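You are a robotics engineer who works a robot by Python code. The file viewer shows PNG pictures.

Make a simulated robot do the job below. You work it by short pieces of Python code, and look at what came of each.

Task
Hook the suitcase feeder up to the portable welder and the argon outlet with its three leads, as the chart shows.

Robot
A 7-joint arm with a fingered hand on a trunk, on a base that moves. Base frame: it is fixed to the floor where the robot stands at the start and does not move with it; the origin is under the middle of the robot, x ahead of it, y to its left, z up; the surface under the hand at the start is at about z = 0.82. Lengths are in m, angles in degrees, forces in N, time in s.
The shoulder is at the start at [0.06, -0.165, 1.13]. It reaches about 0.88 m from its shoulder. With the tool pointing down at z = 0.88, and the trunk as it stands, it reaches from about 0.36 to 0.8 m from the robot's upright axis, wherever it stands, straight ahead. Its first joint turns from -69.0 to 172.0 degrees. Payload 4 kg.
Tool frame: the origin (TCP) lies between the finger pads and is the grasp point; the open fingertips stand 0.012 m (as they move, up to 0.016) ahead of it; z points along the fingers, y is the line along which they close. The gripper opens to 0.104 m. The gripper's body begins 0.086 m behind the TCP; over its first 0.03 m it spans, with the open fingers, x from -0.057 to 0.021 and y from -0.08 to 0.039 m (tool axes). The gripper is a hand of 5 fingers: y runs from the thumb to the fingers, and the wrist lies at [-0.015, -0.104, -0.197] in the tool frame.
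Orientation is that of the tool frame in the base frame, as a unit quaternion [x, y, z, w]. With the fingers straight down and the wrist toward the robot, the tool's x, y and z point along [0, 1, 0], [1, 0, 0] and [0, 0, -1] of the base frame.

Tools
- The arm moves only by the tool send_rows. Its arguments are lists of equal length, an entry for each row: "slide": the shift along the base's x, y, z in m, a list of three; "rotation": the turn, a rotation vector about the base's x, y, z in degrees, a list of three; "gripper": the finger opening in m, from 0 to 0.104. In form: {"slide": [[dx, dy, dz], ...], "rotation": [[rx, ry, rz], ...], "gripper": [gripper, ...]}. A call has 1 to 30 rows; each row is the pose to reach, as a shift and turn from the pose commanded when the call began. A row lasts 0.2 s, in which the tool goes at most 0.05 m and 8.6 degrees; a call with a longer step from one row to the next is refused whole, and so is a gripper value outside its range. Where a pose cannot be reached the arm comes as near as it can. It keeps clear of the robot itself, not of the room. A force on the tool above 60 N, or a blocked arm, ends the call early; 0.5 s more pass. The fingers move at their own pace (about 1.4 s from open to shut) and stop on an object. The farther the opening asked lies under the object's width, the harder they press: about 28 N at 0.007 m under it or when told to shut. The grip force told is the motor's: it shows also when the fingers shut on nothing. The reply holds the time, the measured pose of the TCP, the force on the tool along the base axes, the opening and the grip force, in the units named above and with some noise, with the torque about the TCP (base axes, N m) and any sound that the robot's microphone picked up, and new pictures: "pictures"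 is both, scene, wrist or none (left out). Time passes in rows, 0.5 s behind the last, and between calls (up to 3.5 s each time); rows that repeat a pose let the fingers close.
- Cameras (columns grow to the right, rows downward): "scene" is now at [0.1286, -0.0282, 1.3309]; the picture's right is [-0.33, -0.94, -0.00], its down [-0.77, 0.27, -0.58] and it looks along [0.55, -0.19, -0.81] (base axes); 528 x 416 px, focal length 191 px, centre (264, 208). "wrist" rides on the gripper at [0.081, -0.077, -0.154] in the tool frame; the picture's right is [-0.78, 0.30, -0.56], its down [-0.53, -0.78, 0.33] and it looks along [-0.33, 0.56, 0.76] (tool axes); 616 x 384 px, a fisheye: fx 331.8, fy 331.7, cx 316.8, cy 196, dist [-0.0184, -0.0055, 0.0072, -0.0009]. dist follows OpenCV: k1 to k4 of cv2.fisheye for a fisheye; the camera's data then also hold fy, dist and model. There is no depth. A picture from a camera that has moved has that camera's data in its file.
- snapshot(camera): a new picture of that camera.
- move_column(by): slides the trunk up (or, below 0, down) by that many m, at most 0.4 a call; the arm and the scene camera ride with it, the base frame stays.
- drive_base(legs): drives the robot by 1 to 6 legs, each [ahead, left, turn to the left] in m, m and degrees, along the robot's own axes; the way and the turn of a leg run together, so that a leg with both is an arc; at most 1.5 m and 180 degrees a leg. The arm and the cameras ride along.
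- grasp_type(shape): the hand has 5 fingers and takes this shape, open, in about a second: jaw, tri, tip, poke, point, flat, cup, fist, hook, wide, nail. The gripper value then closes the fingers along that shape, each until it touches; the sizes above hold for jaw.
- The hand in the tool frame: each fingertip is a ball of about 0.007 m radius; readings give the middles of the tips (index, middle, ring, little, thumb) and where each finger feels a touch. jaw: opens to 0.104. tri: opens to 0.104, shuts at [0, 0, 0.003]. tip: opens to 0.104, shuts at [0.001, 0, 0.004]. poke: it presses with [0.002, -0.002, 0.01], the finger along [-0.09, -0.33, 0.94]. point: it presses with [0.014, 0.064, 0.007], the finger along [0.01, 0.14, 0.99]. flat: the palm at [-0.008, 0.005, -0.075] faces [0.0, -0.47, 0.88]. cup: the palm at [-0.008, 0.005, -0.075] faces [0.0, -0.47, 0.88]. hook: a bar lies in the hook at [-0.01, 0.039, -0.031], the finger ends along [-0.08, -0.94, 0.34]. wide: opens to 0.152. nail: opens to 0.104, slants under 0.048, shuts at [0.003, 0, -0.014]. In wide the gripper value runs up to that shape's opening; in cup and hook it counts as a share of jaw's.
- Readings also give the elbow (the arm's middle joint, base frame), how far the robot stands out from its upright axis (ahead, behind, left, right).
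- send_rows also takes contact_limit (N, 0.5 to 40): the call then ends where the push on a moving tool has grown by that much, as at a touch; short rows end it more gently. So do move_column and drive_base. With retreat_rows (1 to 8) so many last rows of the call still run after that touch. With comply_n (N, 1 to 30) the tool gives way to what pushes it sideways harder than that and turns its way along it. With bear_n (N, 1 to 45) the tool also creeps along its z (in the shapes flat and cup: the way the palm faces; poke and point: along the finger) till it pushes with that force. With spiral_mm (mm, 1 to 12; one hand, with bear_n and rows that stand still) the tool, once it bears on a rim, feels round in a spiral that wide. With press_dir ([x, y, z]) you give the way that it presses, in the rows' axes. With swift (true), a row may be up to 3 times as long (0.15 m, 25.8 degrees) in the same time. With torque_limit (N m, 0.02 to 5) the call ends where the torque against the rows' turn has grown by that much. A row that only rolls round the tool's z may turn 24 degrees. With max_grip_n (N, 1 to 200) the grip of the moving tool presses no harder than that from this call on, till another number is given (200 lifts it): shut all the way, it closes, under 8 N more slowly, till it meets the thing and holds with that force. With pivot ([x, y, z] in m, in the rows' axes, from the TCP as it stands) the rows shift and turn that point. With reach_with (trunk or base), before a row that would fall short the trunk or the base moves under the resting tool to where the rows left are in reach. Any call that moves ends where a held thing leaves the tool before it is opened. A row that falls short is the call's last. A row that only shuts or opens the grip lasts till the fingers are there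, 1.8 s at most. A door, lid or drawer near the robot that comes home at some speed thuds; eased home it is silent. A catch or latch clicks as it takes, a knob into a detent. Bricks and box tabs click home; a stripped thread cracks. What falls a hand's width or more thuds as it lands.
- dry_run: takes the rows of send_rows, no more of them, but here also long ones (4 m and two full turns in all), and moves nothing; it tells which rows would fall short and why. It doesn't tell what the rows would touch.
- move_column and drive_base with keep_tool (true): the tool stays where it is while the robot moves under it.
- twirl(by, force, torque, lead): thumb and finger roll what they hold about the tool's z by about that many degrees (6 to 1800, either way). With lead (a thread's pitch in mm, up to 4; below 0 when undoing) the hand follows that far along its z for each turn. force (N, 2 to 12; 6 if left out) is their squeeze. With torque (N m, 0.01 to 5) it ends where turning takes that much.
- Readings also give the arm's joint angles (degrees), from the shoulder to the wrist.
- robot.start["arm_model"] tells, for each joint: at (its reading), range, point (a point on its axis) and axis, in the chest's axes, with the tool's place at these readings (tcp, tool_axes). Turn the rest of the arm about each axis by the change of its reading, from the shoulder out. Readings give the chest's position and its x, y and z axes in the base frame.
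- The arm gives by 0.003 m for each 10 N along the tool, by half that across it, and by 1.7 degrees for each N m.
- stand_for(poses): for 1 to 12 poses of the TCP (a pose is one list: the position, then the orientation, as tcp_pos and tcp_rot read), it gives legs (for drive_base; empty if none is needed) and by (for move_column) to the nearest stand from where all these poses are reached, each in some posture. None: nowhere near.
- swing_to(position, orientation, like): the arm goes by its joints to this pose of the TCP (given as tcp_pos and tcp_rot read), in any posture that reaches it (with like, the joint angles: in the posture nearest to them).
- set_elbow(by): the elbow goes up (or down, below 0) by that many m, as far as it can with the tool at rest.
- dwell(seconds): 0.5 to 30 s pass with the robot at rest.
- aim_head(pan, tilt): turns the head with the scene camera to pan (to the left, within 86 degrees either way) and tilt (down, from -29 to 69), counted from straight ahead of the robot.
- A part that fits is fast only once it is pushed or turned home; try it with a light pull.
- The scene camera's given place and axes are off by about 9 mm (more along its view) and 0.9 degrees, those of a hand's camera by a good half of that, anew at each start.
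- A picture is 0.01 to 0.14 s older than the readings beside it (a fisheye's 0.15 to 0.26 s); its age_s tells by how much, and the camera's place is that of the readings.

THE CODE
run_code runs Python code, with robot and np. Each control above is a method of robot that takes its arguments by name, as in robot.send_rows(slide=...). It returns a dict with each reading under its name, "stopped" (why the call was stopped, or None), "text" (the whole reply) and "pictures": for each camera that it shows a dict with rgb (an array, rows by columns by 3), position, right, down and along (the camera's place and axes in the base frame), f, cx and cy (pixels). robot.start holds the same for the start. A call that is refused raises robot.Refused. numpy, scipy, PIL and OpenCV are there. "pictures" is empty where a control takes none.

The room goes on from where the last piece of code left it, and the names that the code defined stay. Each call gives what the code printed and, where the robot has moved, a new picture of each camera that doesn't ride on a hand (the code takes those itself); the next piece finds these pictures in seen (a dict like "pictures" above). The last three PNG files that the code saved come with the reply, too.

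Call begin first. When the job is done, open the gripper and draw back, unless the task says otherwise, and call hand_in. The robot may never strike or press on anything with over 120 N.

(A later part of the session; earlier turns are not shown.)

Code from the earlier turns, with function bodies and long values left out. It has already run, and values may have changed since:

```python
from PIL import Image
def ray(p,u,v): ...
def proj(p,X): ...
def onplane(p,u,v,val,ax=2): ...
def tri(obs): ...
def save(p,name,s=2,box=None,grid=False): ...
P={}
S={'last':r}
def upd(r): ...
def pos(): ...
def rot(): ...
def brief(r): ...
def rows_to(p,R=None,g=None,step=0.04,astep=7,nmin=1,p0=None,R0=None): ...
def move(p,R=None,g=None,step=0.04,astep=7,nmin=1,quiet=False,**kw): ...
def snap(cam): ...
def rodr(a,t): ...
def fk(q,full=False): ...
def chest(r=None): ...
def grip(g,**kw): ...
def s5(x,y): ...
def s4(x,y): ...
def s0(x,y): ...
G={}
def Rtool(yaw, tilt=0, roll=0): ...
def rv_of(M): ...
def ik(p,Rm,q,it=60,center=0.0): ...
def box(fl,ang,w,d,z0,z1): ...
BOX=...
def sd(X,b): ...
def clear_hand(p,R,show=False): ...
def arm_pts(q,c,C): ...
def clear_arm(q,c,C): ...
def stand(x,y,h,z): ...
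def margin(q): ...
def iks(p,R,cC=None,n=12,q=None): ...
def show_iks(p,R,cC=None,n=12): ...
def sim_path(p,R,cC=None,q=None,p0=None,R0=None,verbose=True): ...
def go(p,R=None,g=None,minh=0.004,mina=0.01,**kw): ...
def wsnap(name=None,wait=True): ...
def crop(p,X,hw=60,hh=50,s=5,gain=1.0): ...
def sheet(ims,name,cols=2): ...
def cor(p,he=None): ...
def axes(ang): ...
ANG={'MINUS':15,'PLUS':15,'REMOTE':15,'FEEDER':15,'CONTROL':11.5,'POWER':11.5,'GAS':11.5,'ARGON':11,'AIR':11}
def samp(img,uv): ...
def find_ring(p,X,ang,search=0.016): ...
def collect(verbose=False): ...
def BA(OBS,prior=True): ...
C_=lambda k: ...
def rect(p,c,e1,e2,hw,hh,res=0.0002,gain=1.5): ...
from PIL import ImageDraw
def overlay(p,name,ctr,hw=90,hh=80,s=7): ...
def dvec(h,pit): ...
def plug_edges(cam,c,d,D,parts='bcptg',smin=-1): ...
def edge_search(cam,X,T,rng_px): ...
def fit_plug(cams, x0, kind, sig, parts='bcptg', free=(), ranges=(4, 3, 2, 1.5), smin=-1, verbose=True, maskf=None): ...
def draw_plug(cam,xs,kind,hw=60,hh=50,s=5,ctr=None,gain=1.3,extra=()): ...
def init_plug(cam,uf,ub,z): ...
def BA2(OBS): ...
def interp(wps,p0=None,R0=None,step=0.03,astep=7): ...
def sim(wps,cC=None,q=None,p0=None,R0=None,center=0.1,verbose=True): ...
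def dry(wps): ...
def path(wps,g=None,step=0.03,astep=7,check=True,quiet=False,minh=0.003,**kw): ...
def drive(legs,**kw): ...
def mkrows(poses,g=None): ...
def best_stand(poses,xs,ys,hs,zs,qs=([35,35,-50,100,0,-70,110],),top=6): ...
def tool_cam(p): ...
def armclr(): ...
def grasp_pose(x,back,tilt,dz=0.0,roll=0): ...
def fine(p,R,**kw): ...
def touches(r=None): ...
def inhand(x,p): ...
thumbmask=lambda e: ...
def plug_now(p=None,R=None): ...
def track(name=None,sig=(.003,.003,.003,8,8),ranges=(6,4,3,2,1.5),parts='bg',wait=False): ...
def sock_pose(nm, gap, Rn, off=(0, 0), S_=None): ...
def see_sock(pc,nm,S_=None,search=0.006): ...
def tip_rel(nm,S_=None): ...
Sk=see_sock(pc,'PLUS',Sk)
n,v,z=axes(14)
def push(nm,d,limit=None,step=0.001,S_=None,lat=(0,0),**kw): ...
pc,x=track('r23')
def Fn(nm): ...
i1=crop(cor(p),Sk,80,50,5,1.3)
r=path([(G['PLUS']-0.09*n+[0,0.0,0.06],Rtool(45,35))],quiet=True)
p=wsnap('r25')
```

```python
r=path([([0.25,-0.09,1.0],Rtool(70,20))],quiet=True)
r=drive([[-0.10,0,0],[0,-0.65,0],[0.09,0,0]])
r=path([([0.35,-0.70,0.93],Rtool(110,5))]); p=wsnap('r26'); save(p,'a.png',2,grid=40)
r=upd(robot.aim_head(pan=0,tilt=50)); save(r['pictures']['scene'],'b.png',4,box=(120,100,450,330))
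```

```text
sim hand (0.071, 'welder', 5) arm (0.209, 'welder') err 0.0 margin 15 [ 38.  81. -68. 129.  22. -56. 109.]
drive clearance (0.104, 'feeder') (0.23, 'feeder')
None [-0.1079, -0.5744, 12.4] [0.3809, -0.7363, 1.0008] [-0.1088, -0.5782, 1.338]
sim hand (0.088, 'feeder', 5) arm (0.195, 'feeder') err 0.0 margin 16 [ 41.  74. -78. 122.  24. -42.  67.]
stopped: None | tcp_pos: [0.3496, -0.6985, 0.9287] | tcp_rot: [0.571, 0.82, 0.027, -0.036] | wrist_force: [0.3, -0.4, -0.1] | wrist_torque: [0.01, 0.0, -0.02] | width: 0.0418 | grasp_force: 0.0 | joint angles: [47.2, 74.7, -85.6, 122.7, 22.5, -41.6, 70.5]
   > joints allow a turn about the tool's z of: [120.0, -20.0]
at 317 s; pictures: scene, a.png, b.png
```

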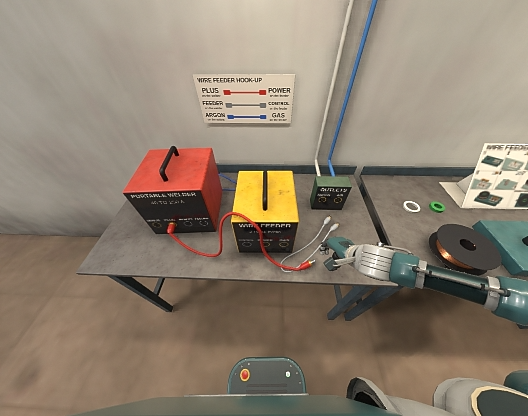

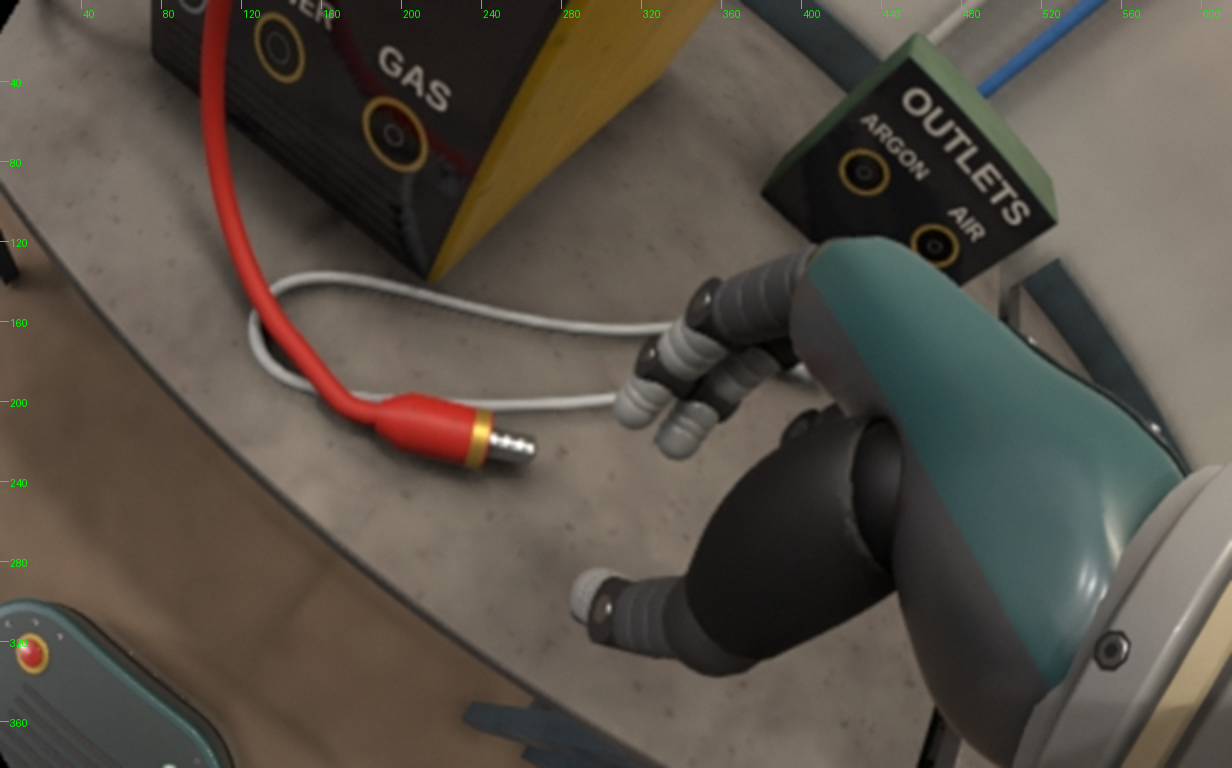

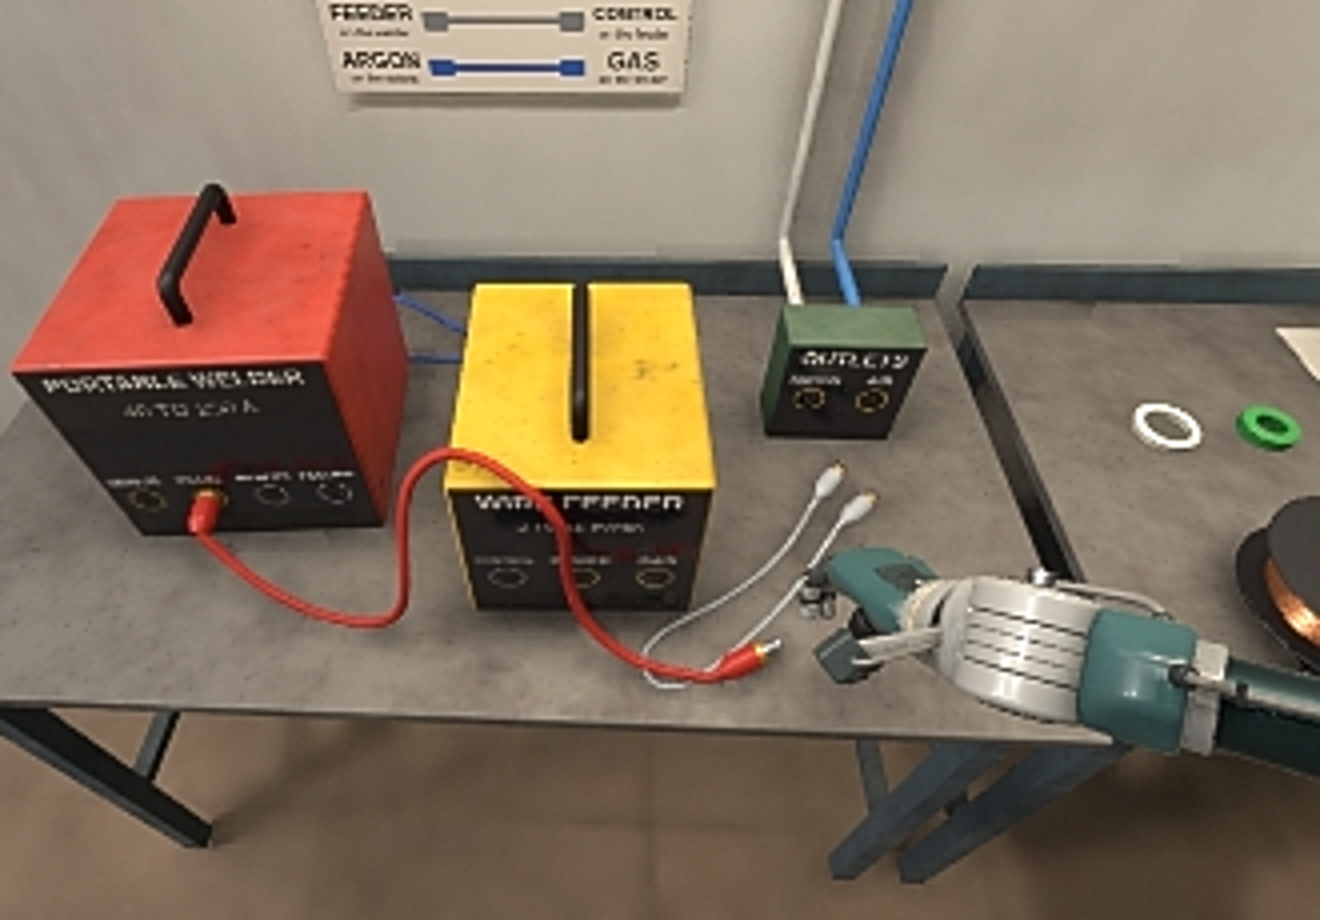

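```python
xA=init_plug(C_('r26'),(244,219),(189,206),0.8325); xA,_=fit_plug([C_('r26')],xA,'red',[.005,.005,.0005,8,.7],parts='bcg',ranges=(6,4,3,2,1.5))
gp=xA[:3]-0.018*dvec(xA[3],0); Rg=Rtool(xA[3]+180); tp=gp+[0,0,0.004]; print(tp,clear_hand(tp,Rg))
r=drive([[-0.1,0,0]],keep_tool=True); r=grip(0.036)
W=[(tp+[0,0,0.04],Rg),(tp,Rg),(tp+[0,-0.01,0.03],Rg),([0.39,-0.765,0.865],Rtool(150)),([0.39,-0.735,0.85],Rtool(185)),([0.39,-0.735,0.837],Rtool(185))]
sim(W); print(dry(W))
r=path(W[:1]); p=wsnap('r27'); xA,_=fit_plug([cor(p)],xA,'red',[.005,.005,.0005,8,.7],parts='bcg',ranges=(4,3,2,1.5))
Image.fromarray(draw_plug(cor(p),xA,'red',100,70,5)).save('a.png')
```

```text
red [  0.3752  -0.6539   0.8322 -52.7177   0.7171] sd [0.0003 0.0002 0.0005 0.651  0.6534] {} rms 0.6
[ 0.3643 -0.6396  0.8362] {'table': (0.004, 0), 'feeder': (0.017, 5), 'hF': (0.18, 7)}
None [-0.2096, -0.594, 12.5] [0.3501, -0.6987, 0.9295] [-0.2083, -0.5983, 1.3408]
sim hand (0.017, 'feeder', 5) arm (0.124, 'feeder') err 0.0 margin 43 [ 45.  40. -56.  49. 103. -67. -94.]
every row is in reach
sim hand (0.017, 'feeder', 5) arm (0.127, 'feeder') err 0.0 margin 43 [ 54.  51. -86.  92.  43. -34.  36.]
stopped: None | tcp_pos: [0.363, -0.6384, 0.8777] | tcp_rot: [0.442, 0.897, -0.001, -0.001] | wrist_force: [-0.3, -0.1, 0.0] | wrist_torque: [-0.01, -0.02, 0.01] | width: 0.035 | grasp_force: 0.1 | joint angles: [57.6, 51.5, -91.5, 93.4, 41.6, -33.0, 39.5]
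   > joints allow a turn about the tool's z of: [170.0, -10.0]
red [  0.3754  -0.6543   0.8324 -52.2396   0.9126] sd [0.0003 0.0002 0.0004 0.5392 0.6584] {} rms 0.45
at 323 s; pictures: scene, a.png
```

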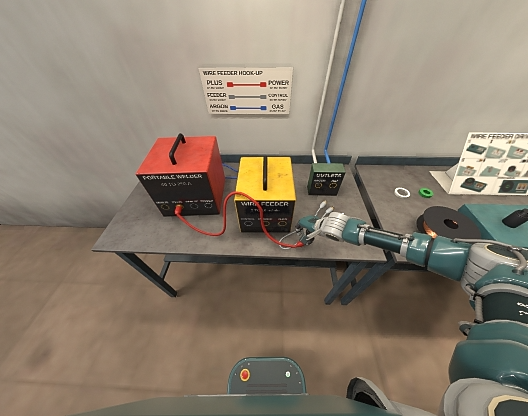

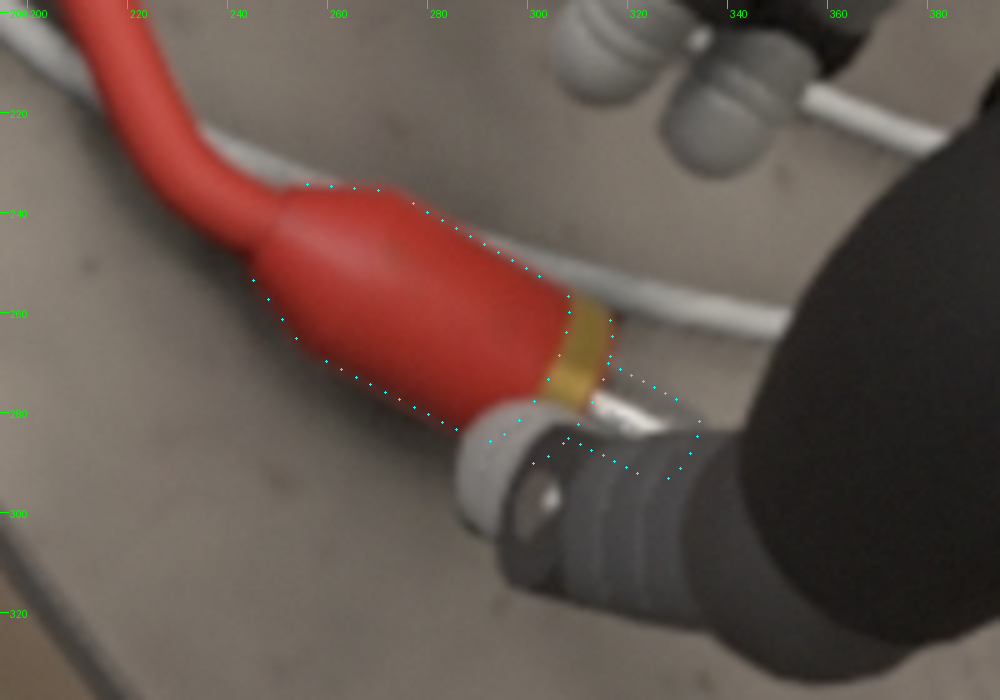

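```python
gp=xA[:3]-0.018*dvec(xA[3],0); Rg=Rtool(xA[3]+180); tp=gp+[0,0,0.004]
r=fine(tp+[0,0,0.012],Rg); r=move(tp,Rg,step=0.003,contact_limit=3)
r=grip(0.005,max_grip_n=18); brief(r)
r=move(pos()+[0.003,-0.02,0.025],rot(),step=0.008)
p=wsnap('r28',wait=False); save(p,'a.png',2)
```

```text
stopped: None | tcp_pos: [0.3655, -0.6413, 0.8364] | tcp_rot: [0.442, 0.897, 0.001, 0.0] | wrist_force: [-0.7, -0.3, -0.9] | wrist_torque: [0.01, 0.03, 0.0] | width: 0.0355 | grasp_force: 0.1 | joint angles: [53.5, 48.6, -91.1, 86.8, 39.0, -28.2, 39.5]
   > joints allow a turn about the tool's z of: [180.0, -10.0]
stopped: None | tcp_pos: [0.366, -0.6413, 0.8373] | tcp_rot: [0.442, 0.897, 0.002, 0.0] | wrist_force: [-0.2, 0.4, 1.7] | wrist_torque: [-0.01, 0.01, 0.03] | width: 0.0129 | grasp_force: 17.6 | joint angles: [53.5, 48.6, -91.0, 86.8, 39.1, -28.2, 39.5]
   > mean force: [0.21, 0.32, 0.88]
   > touch: [[0.0079, 0.0109, 0.0057], [-0.0091, 0.0133, 0.0036], -, -, [-0.001, -0.0129, 0.0042]]
   > joints allow a turn about the tool's z of: [180.0, -10.0]
stopped: None | tcp_pos: [0.37, -0.6625, 0.8608] | tcp_rot: [0.442, 0.897, 0.002, 0.001] | wrist_force: [-0.6, -0.6, -1.0] | wrist_torque: [-0.06, -0.02, 0.0] | width: 0.0127 | grasp_force: 17.5 | joint angles: [57.7, 52.5, -93.9, 89.9, 43.2, -27.8, 37.5]
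   > touch: [[0.0086, 0.0107, 0.0054], [-0.0087, 0.0114, 0.0038], -, -, [-0.0011, -0.0129, 0.0045]]
   > joints allow a turn about the tool's z of: [190.0, -10.0]
at 328 s; pictures: scene, a.png
```

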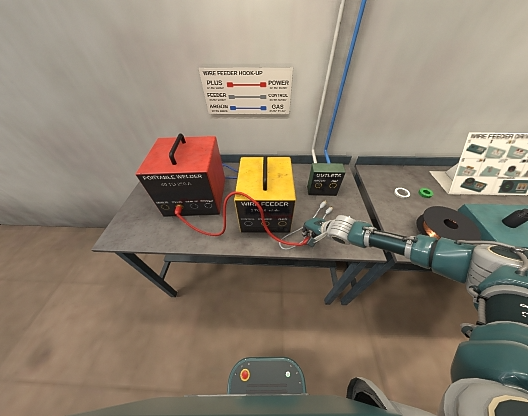

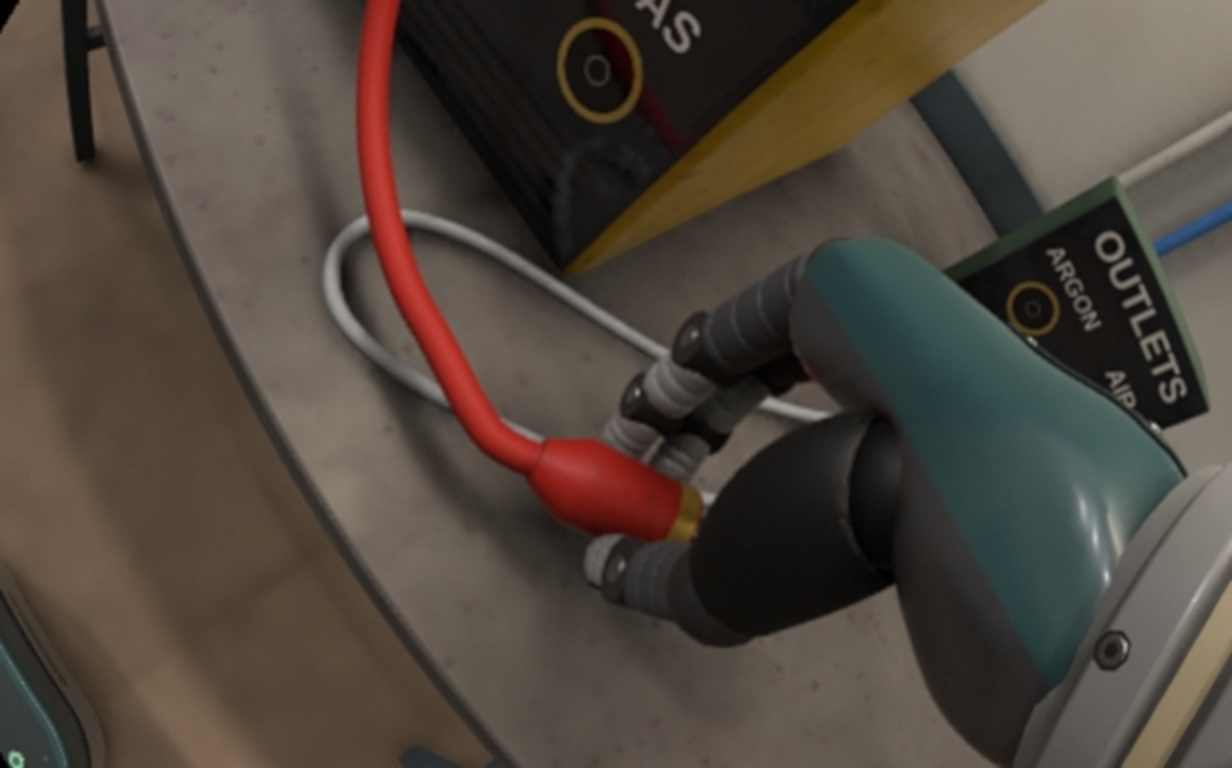

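```python
gpts=np.array([onplane(C_('r26'),*u,0.8235) for u in [(300,164),(250,158),(200,146),(165,138),(140,143),(126,163),(135,183),(155,193),(190,198),(250,202),(300,200)]])
im=Image.fromarray(P['r28']['rgb']).resize((1232,768),Image.BICUBIC); d=ImageDraw.Draw(im)
for u in proj(C_('r28'),gpts)*2: d.ellipse([u[0]-3,u[1]-3,u[0]+3,u[1]+3],fill=(0,255,0))
im.save('a.png'); print(gpts[:,:2].round(3).tolist())
```

```text
[[0.47, -0.65], [0.429, -0.615], [0.397, -0.577], [0.375, -0.551], [0.353, -0.541], [0.331, -0.55], [0.326, -0.57], [0.335, -0.588], [0.356, -0.61], [0.397, -0.647], [0.439, -0.677]]
at 328 s; pictures: a.png
```

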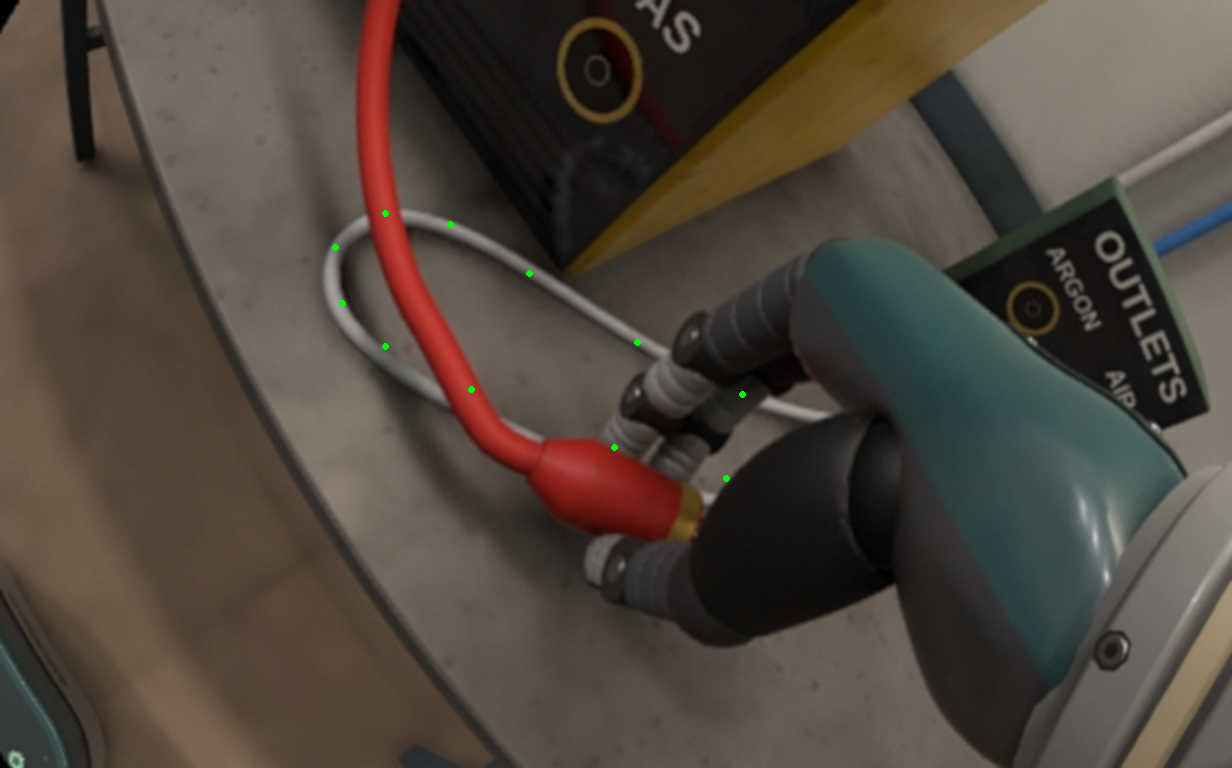

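```python
r=path([([0.39,-0.76,0.865],Rtool(150)),([0.39,-0.735,0.85],Rtool(185))],step=0.012,astep=6)
p=wsnap('r29',wait=False); save(p,'a.png',1.5)
```

```text
sim hand (0.058, 'feeder', 5) arm (0.159, 'feeder') err 0.0 margin 46 [ 47.  42. -61.  52. 107. -66. -92.]
stopped: None | tcp_pos: [0.3885, -0.7323, 0.8514] | tcp_rot: [-0.039, 0.999, 0.004, -0.001] | wrist_force: [0.4, 4.5, 0.8] | wrist_torque: [-0.01, 0.13, -0.26] | width: 0.0116 | grasp_force: 18.1 | joint angles: [57.3, 45.4, -84.9, 53.8, 125.3, -57.5, -95.2]
   > touch: [[0.0089, 0.0136, 0.0046], [-0.0079, 0.0131, 0.0047], -, -, [0.0012, -0.0121, 0.0035]]
   > joints allow a turn about the tool's z of: [40.0, -40.0]
at 331 s; pictures: scene, a.png
```

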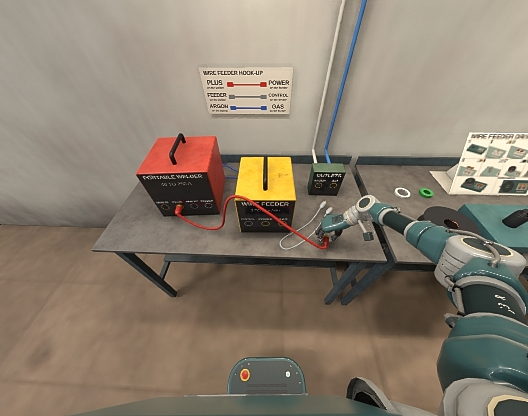

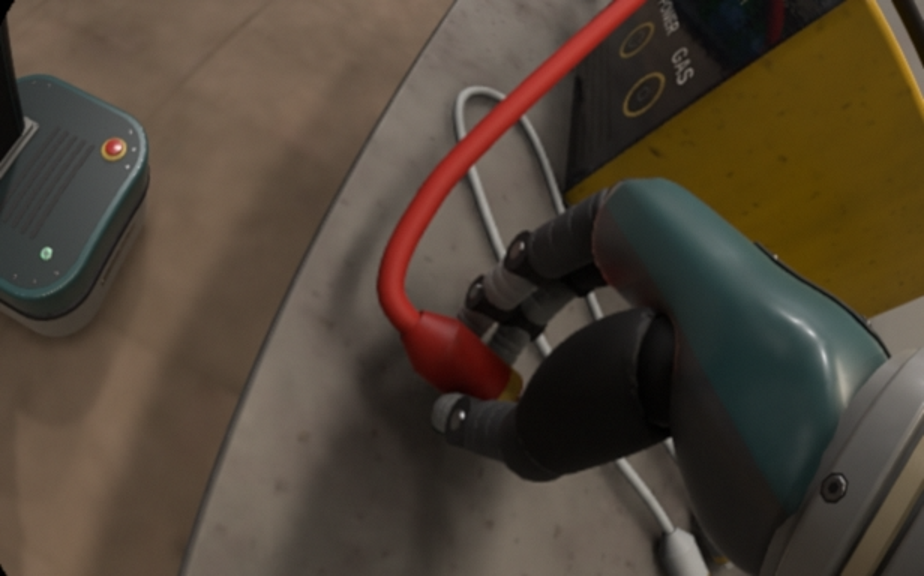

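```python
r=move([0.383,-0.70,0.848],Rtool(188),step=0.006)
r=move([0.383,-0.695,0.8375],Rtool(188),step=0.003,contact_limit=4)
p=wsnap('r30',wait=False); save(p,'a.png',1.5)
```

```text
stopped: None | tcp_pos: [0.385, -0.7036, 0.8467] | tcp_rot: [-0.072, 0.997, -0.003, 0.001] | wrist_force: [0.1, 0.4, -0.5] | wrist_torque: [0.03, 0.02, -0.1] | width: 0.0118 | grasp_force: 18.3 | joint angles: [58.6, 42.5, -87.6, 54.3, 124.2, -56.8, -95.1]
   > touch: [[0.009, 0.0095, 0.004], [-0.0086, 0.0122, 0.0043], -, -, [-0.0035, -0.0128, 0.0032]]
   > joints allow a turn about the tool's z of: [40.0, -40.0]
stopped: None | tcp_pos: [0.382, -0.6929, 0.8358] | tcp_rot: [-0.072, 0.997, -0.002, -0.002] | wrist_force: [1.5, -0.1, -0.4] | wrist_torque: [0.0, 0.03, -0.07] | width: 0.0118 | grasp_force: 17.9 | joint angles: [57.7, 41.1, -87.3, 53.4, 123.9, -56.0, -95.1]
   > touch: [[0.0088, 0.0114, 0.0049], [-0.009, 0.0113, 0.0035], -, -, [-0.0015, -0.0127, 0.0038]]
   > joints allow a turn about the tool's z of: [40.0, -40.0]
at 334 s; pictures: scene, a.png
```

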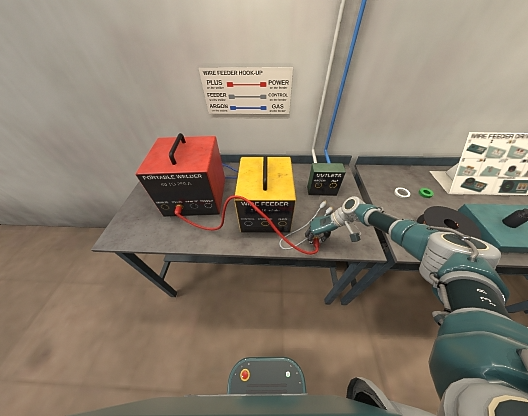

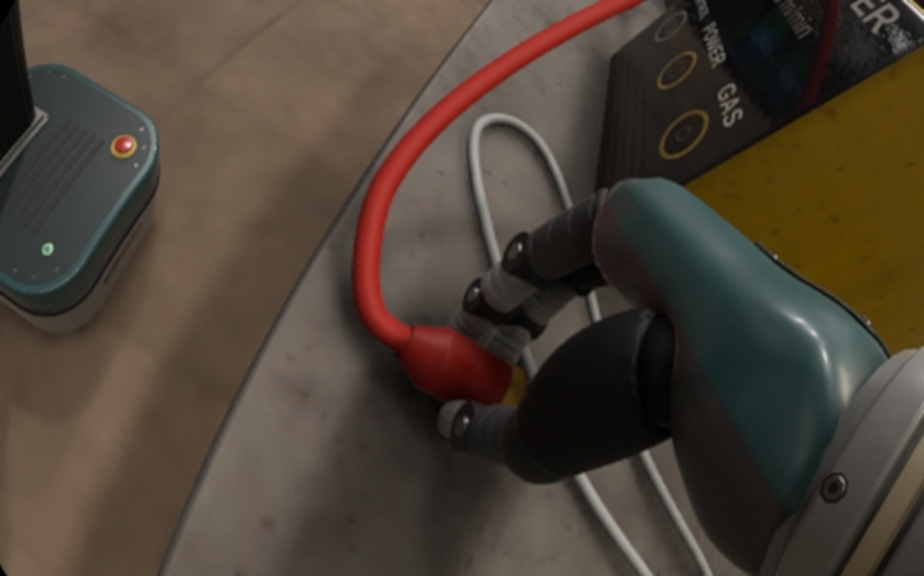

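```python
r=grip(0.022); r=grip(0.036); r=move(pos()+[0,0,0.06],rot(),step=0.01,quiet=True)
p=wsnap('r31'); save(p,'a.png',2,grid=40)
r=path([([0.33,-0.68,1.0],Rtool(130)),([0.30,-0.55,1.15],Rtool(100)),([0.33,-0.42,1.14],Rtool(100))]); p=wsnap('r32'); save(p,'b.png',2,grid=40)
```

```text
sim hand (0.058, 'feeder', 5) arm (0.17, 'feeder') err 0.0 margin 21 [ 88.  20. -89. 101.  52. -87.  83.]
stopped: None | tcp_pos: [0.3263, -0.4196, 1.142] | tcp_rot: [0.644, 0.765, -0.001, 0.001] | wrist_force: [0.2, 0.1, 0.1] | wrist_torque: [-0.02, -0.01, 0.0] | width: 0.0346 | grasp_force: 0.0 | joint angles: [88.8, 20.4, -89.3, 101.6, 52.0, -86.9, 84.6]
   > joints allow a turn about the tool's z of: [130.0, -180.0]
at 346 s; pictures: scene, a.png, b.png
```

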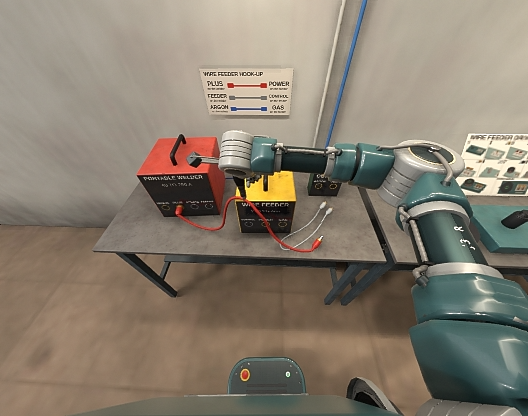

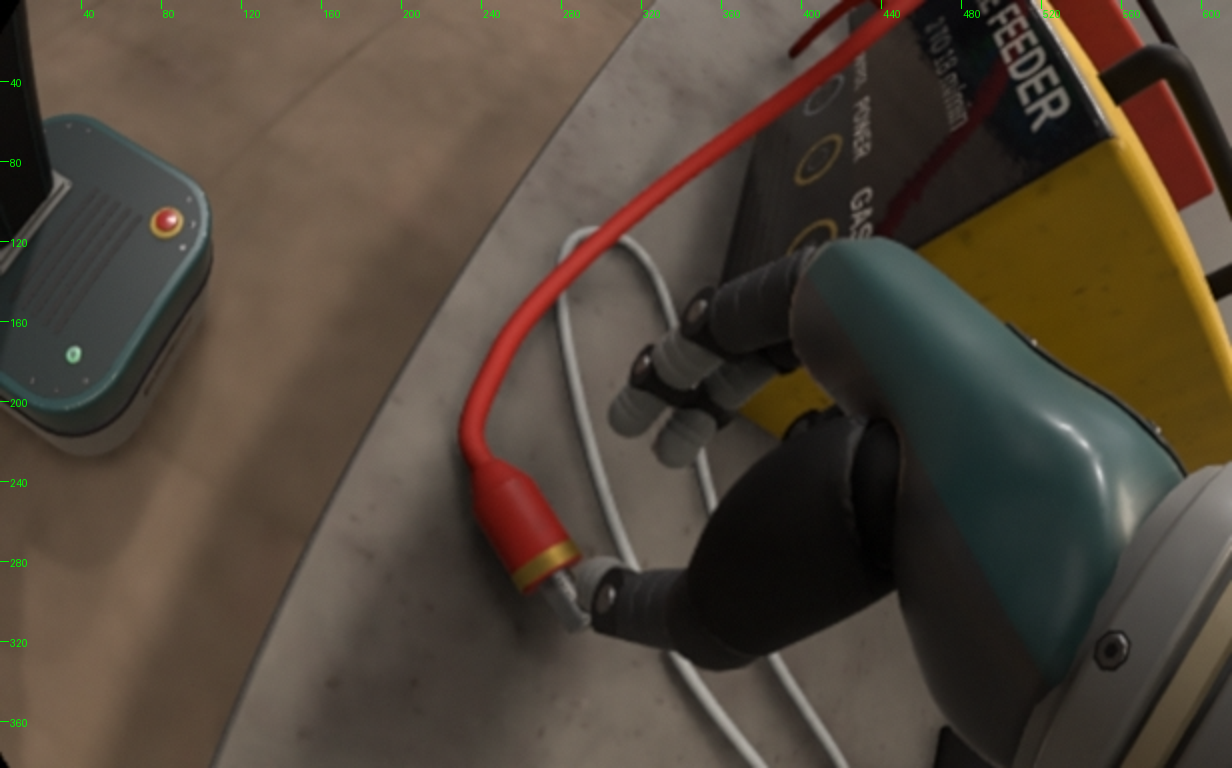

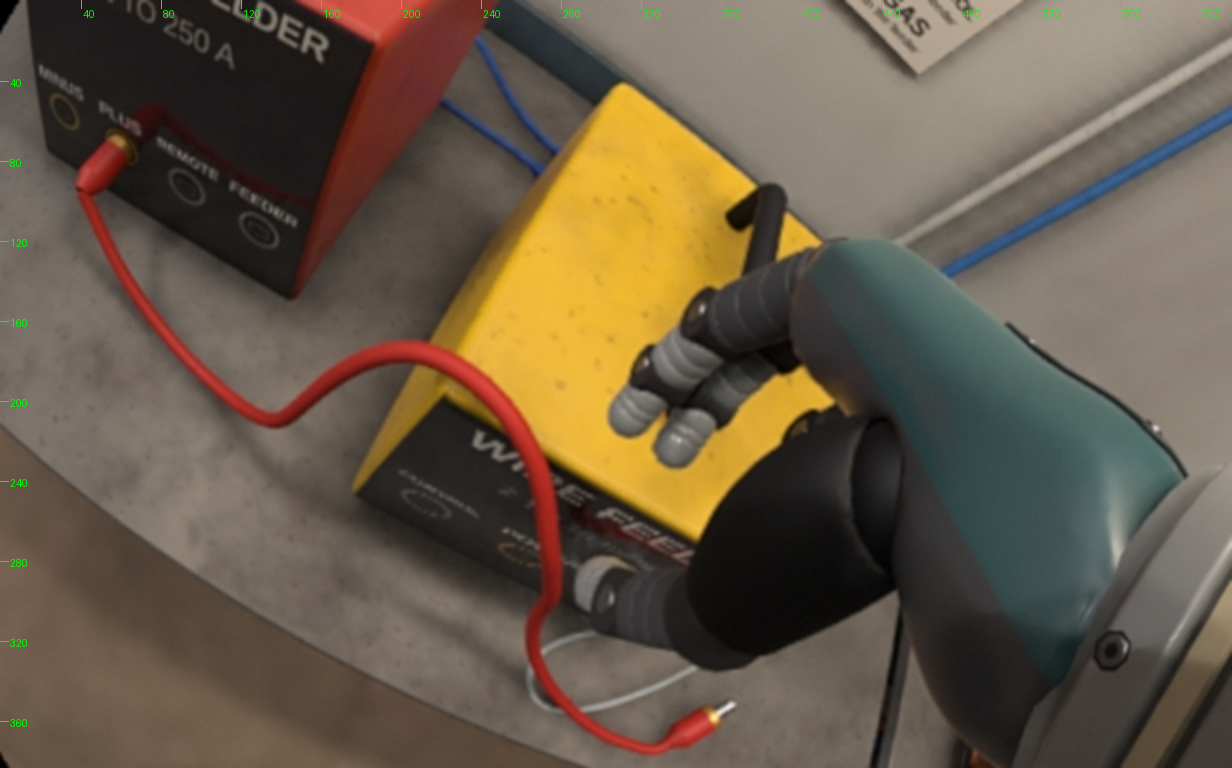

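```python
for u in [(210,175),(232,186),(250,203),(264,225)]: print(onplane(C_('r32'),*u,1.047))
r=grip(0.03)
r=path([([0.375,-0.385,1.085],Rtool(100,0))]); p=wsnap('r33'); save(p,'b.png',2,grid=40)
```

```text
[ 0.3707 -0.3431  1.047 ]
[ 0.3769 -0.3632  1.047 ]
[ 0.376  -0.3843  1.047 ]
[ 0.3687 -0.4052  1.047 ]
sim hand (0.033, 'feeder', 0) arm (0.19, 'hF') err 0.0 margin 32 [ 84.  14. -92.  86.  48. -77.  80.]
stopped: None | tcp_pos: [0.3749, -0.3838, 1.0836] | tcp_rot: [0.644, 0.765, -0.002, 0.0] | wrist_force: [0.2, 1.0, -0.5] | wrist_torque: [-0.02, -0.01, -0.01] | width: 0.028 | grasp_force: 0.0 | joint angles: [83.3, 13.6, -91.6, 85.6, 47.2, -78.3, 79.9]
   > joints allow a turn about the tool's z of: [90.0, -130.0]
at 348 s; pictures: scene, b.png
```

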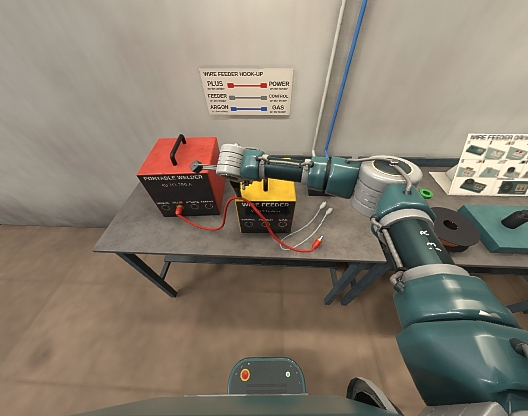

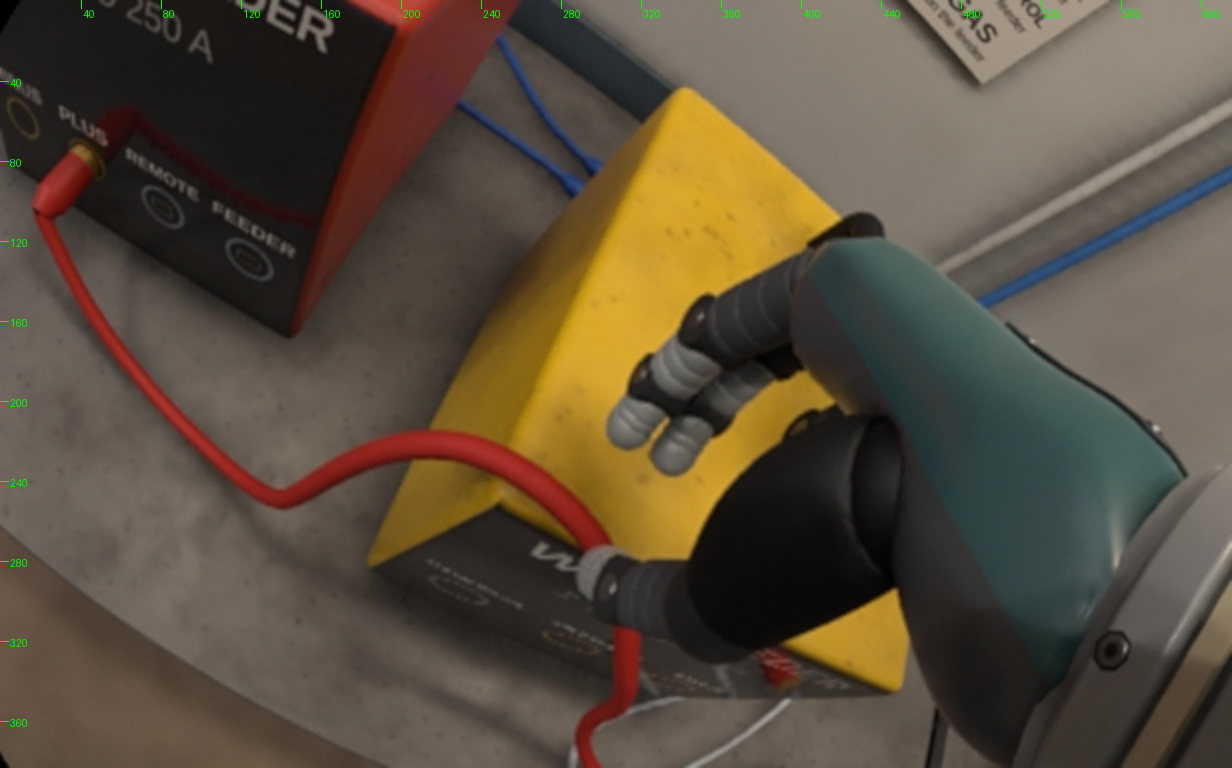

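```python
cn,e=tri([(C_('r32'),222,197),(C_('r33'),249,251)]); print(cn,e)
for zz in (1.043,1.048,1.053):
    print(zz,[onplane(C_('r32'),*u,zz)[:2] for u in [(232,186),(250,203)]],[onplane(C_('r33'),*u,zz)[:2] for u in [(256,232),(274,244),(290,260)]])
```

```text
[ 0.3694 -0.363   1.0337] [0.0002, 0.0002]
1.043 [array([ 0.3792, -0.3633]), array([ 0.3783, -0.3847])] [array([ 0.3788, -0.3577]), array([ 0.3805, -0.3721]), array([ 0.379 , -0.3873])]
1.048 [array([ 0.3763, -0.3632]), array([ 0.3755, -0.3842])] [array([ 0.3763, -0.3567]), array([ 0.378 , -0.3708]), array([ 0.3765, -0.3856])]
1.053 [array([ 0.3735, -0.3631]), array([ 0.3726, -0.3836])] [array([ 0.3738, -0.3558]), array([ 0.3755, -0.3695]), array([ 0.374 , -0.3839])]
at 348 s; pictures: none, as the robot has not moved
```

```python
BOX['feeder']=box((0.3655,-0.361),11,0.224,0.272,0.82,1.036)
r=fine([0.379,-0.372,1.06],Rtool(90)); r=move([0.379,-0.372,1.0455],Rtool(90),step=0.002,contact_limit=2.5)
r=grip(0.0,max_grip_n=12); brief(r)
r=move(pos()+[-0.004,0.005,0.02],rot(),step=0.005)
p=wsnap('r34',wait=False); save(p,'a.png',1.5)
```

```text
stopped: stopped in row 8: the force on the tool changed by as much as was asked; the commanded pose now lies on the row's line, as far along as the tool got | tcp_pos: [0.38, -0.3729, 1.053] | tcp_rot: [0.706, 0.708, 0.0, -0.002] | wrist_force: [-1.0, -0.7, 1.2] | wrist_torque: [-0.03, -0.03, 0.0] | width: 0.0285 | grasp_force: 0.0 | joint angles: [80.3, 8.4, -93.1, 78.8, 44.1, -81.1, 88.7]
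   > touch: [[0.0109, 0.0226, 0.0125], [-0.0128, 0.0191, 0.0123], -, -, -]
   > joints allow a turn about the tool's z of: [70.0, -130.0]
   > stopped in row 8: the force on the tool changed by as much as was asked; the commanded pose now lies on the row's line, as far along as the tool got
stopped: None | tcp_pos: [0.3811, -0.3736, 1.0546] | tcp_rot: [0.707, 0.707, 0.0, -0.001] | wrist_force: [1.6, -0.1, 2.5] | wrist_torque: [0.02, -0.04, -0.08] | width: 0.0 | grasp_force: 12.4 | joint angles: [80.4, 8.5, -93.0, 78.9, 44.1, -81.2, 88.7]
   > mean force: [0.93, -0.27, 2.14]
   > joints allow a turn about the tool's z of: [70.0, -130.0]
stopped: None | tcp_pos: [0.3743, -0.3671, 1.0694] | tcp_rot: [0.706, 0.708, 0.0, -0.002] | wrist_force: [0.1, 0.1, -1.2] | wrist_torque: [-0.03, -0.02, 0.0] | width: 0.0 | grasp_force: 12.0 | joint angles: [81.6, 8.1, -91.8, 79.9, 45.2, -83.2, 88.4]
   > joints allow a turn about the tool's z of: [70.0, -130.0]
at 355 s; pictures: scene, a.png
```

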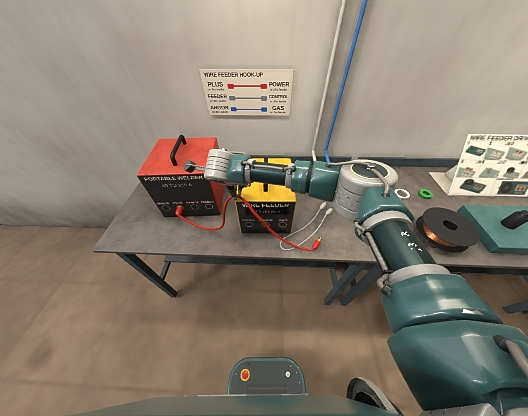

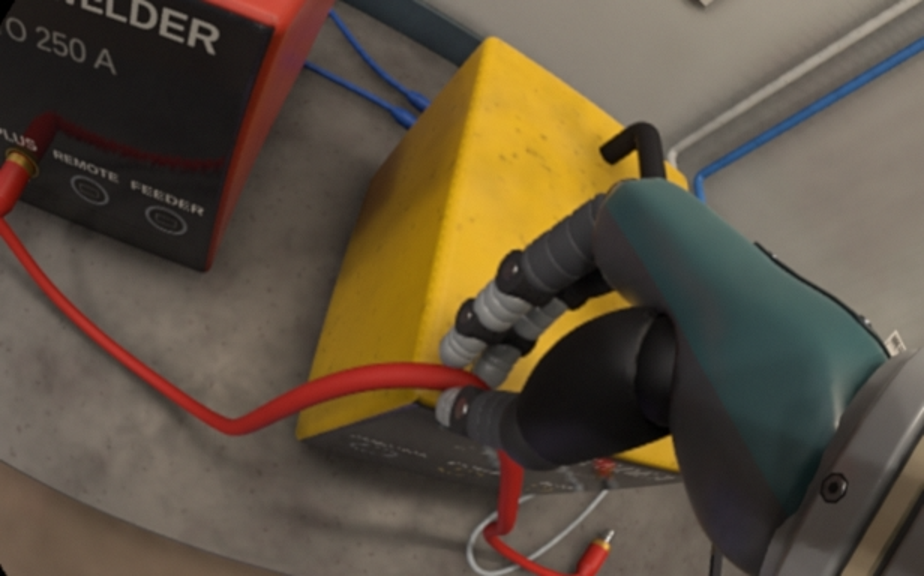

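```python
BOX['feeder']=box((0.3655,-0.361),11,0.224,0.272,0.82,1.041)
r=path([([0.335,-0.34,1.07],Rtool(88)),([0.33,-0.31,1.0],Rtool(85)),([0.35,-0.29,0.90],Rtool(85))],step=0.012)
p=wsnap('r35',wait=False); save(p,'a.png',1.5)
r=upd(robot.aim_head(pan=10,tilt=50)); save(r['pictures']['scene'],'b.png',4,box=(150,100,450,330))
```

```text
sim hand (0.006, 'feeder', 9) arm (0.093, 'feeder') err 0.0 margin 10 [ 61. -13. -91.  45.  27. -72.  91.]
stopped: None | tcp_pos: [0.3537, -0.2901, 0.9027] | tcp_rot: [0.739, 0.674, -0.002, 0.0] | wrist_force: [-1.1, 0.8, -0.3] | wrist_torque: [0.03, 0.01, -0.01] | width: 0.0 | grasp_force: 12.2 | joint angles: [63.6, -13.4, -94.6, 44.9, 31.1, -70.9, 92.3]
   > joints allow a turn about the tool's z of: [10.0, -70.0]
at 361 s; pictures: scene, a.png, b.png
```

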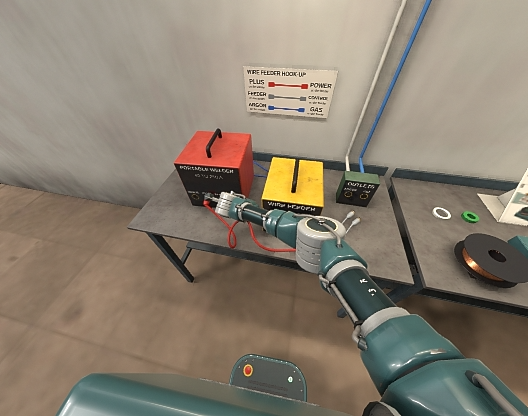

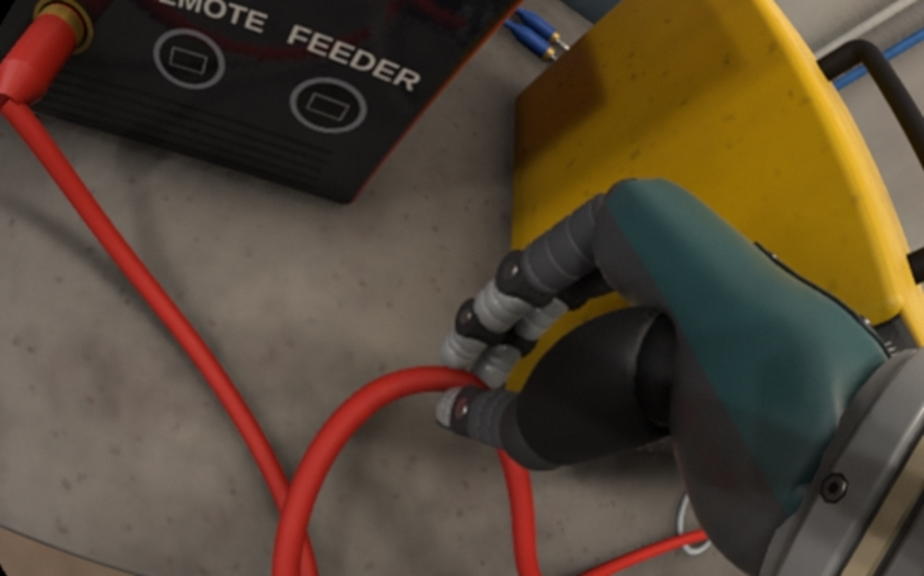

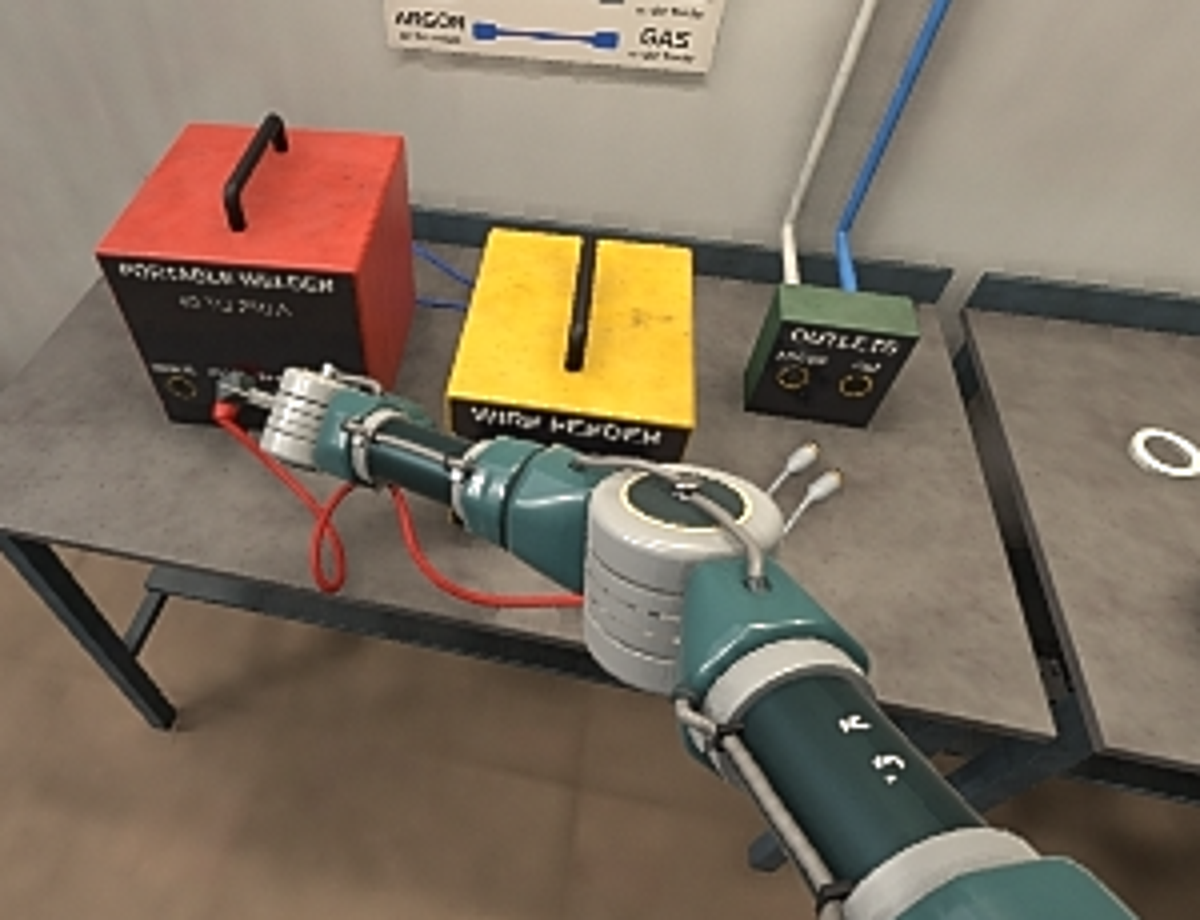

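```python
r=path([([0.405,-0.275,0.865],Rtool(97))],step=0.008,contact_limit=6)
r=grip(0.03); r=move(pos()+[-0.01,0.0,0.06],rot(),step=0.01,quiet=True,contact_limit=5)
r=path([([0.33,-0.29,1.0],Rtool(85)),([0.28,-0.5,1.0],Rtool(60,10)),([0.33,-0.75,0.95],Rtool(40,20))])
r=upd(robot.aim_head(pan=10,tilt=50)); save(r['pictures']['scene'],'b.png',4,box=(150,100,450,330))
p=wsnap('r36'); save(p,'a.png',2,grid=40)
```

```text
sim hand (0.013, 'feeder', 9) arm (0.032, 'feeder') err 0.0113 margin 2 [ 60. -21. -90.  19.  32. -47.  70.]
Traceback (most recent call last):
  File "code70", line 2, in <module>
    r=path([([0.405,-0.275,0.865],Rtool(97))],step=0.008,contact_limit=6)
  File "code32", line 28, in path
    if h<minh or a<0.005 or not t.startswith('every'): raise Exception(t)
                                                       ^^^^^^^^^^^^^^^^^^
Exception: would fall short: row 1 (row 1: joint 2 at its end (1 is at the shoulder); short by 0.013 m and 2.0 degrees; the last pose is in reach with the trunk moved by -0.05 m; with reach_with the robot looks for a place from which the rows are in reach)
at 361 s; pictures: scene
```

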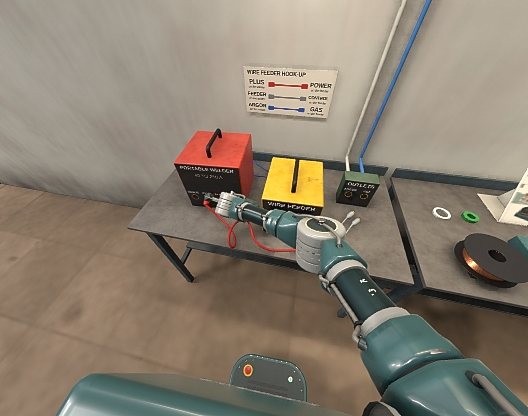

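```python
r=drive([[0.0,0.15,0]],keep_tool=True)
r=path([([0.405,-0.275,0.865],Rtool(97))],step=0.008,contact_limit=6)
r=grip(0.03); r=move(pos()+[-0.01,0.0,0.06],rot(),step=0.01,quiet=True,contact_limit=5)
r=path([([0.33,-0.29,1.0],Rtool(85)),([0.28,-0.5,1.0],Rtool(60,10)),([0.33,-0.75,0.95],Rtool(50,20))])
r=upd(robot.aim_head(pan=0,tilt=50)); save(r['pictures']['scene'],'b.png',4,box=(150,100,450,330))
p=wsnap('r36'); save(p,'a.png',2,grid=40)
```

```text
None [-0.2414, -0.4513, 12.5] [0.3542, -0.2951, 0.9019] [-0.237, -0.4519, 1.3465]
sim hand (0.009, 'feeder', 9) arm (0.033, 'feeder') err 0.0 margin 30 [ 59.   7. -87.  53.  28. -54.  73.]
stopped: None | tcp_pos: [0.4052, -0.2729, 0.8663] | tcp_rot: [0.662, 0.75, 0.0, -0.003] | wrist_force: [0.7, -0.4, 0.3] | wrist_torque: [0.0, 0.04, 0.0] | width: 0.0 | grasp_force: 12.5 | joint angles: [62.3, 7.0, -93.4, 53.3, 32.1, -52.7, 75.8]
   > joints allow a turn about the tool's z of: [40.0, -40.0]
sim hand (-0.004, 'feeder', 6) arm (0.092, 'feeder') err 0.0 margin 23 [ 32.  80. -64. 105.  23. -47. 116.]
Traceback (most recent call last):
  File "code71", line 5, in <module>
    r=path([([0.33,-0.29,1.0],Rtool(85)),([0.28,-0.5,1.0],Rtool(60,10)),([0.33,-0.75,0.95],Rtool(50,20))])
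  File "code32", line 28, in path
    if h<minh or a<0.005 or not t.startswith('every'): raise Exception(t)
                                                       ^^^^^^^^^^^^^^^^^^
Exception: every row is in reach
at 372 s; pictures: scene
```

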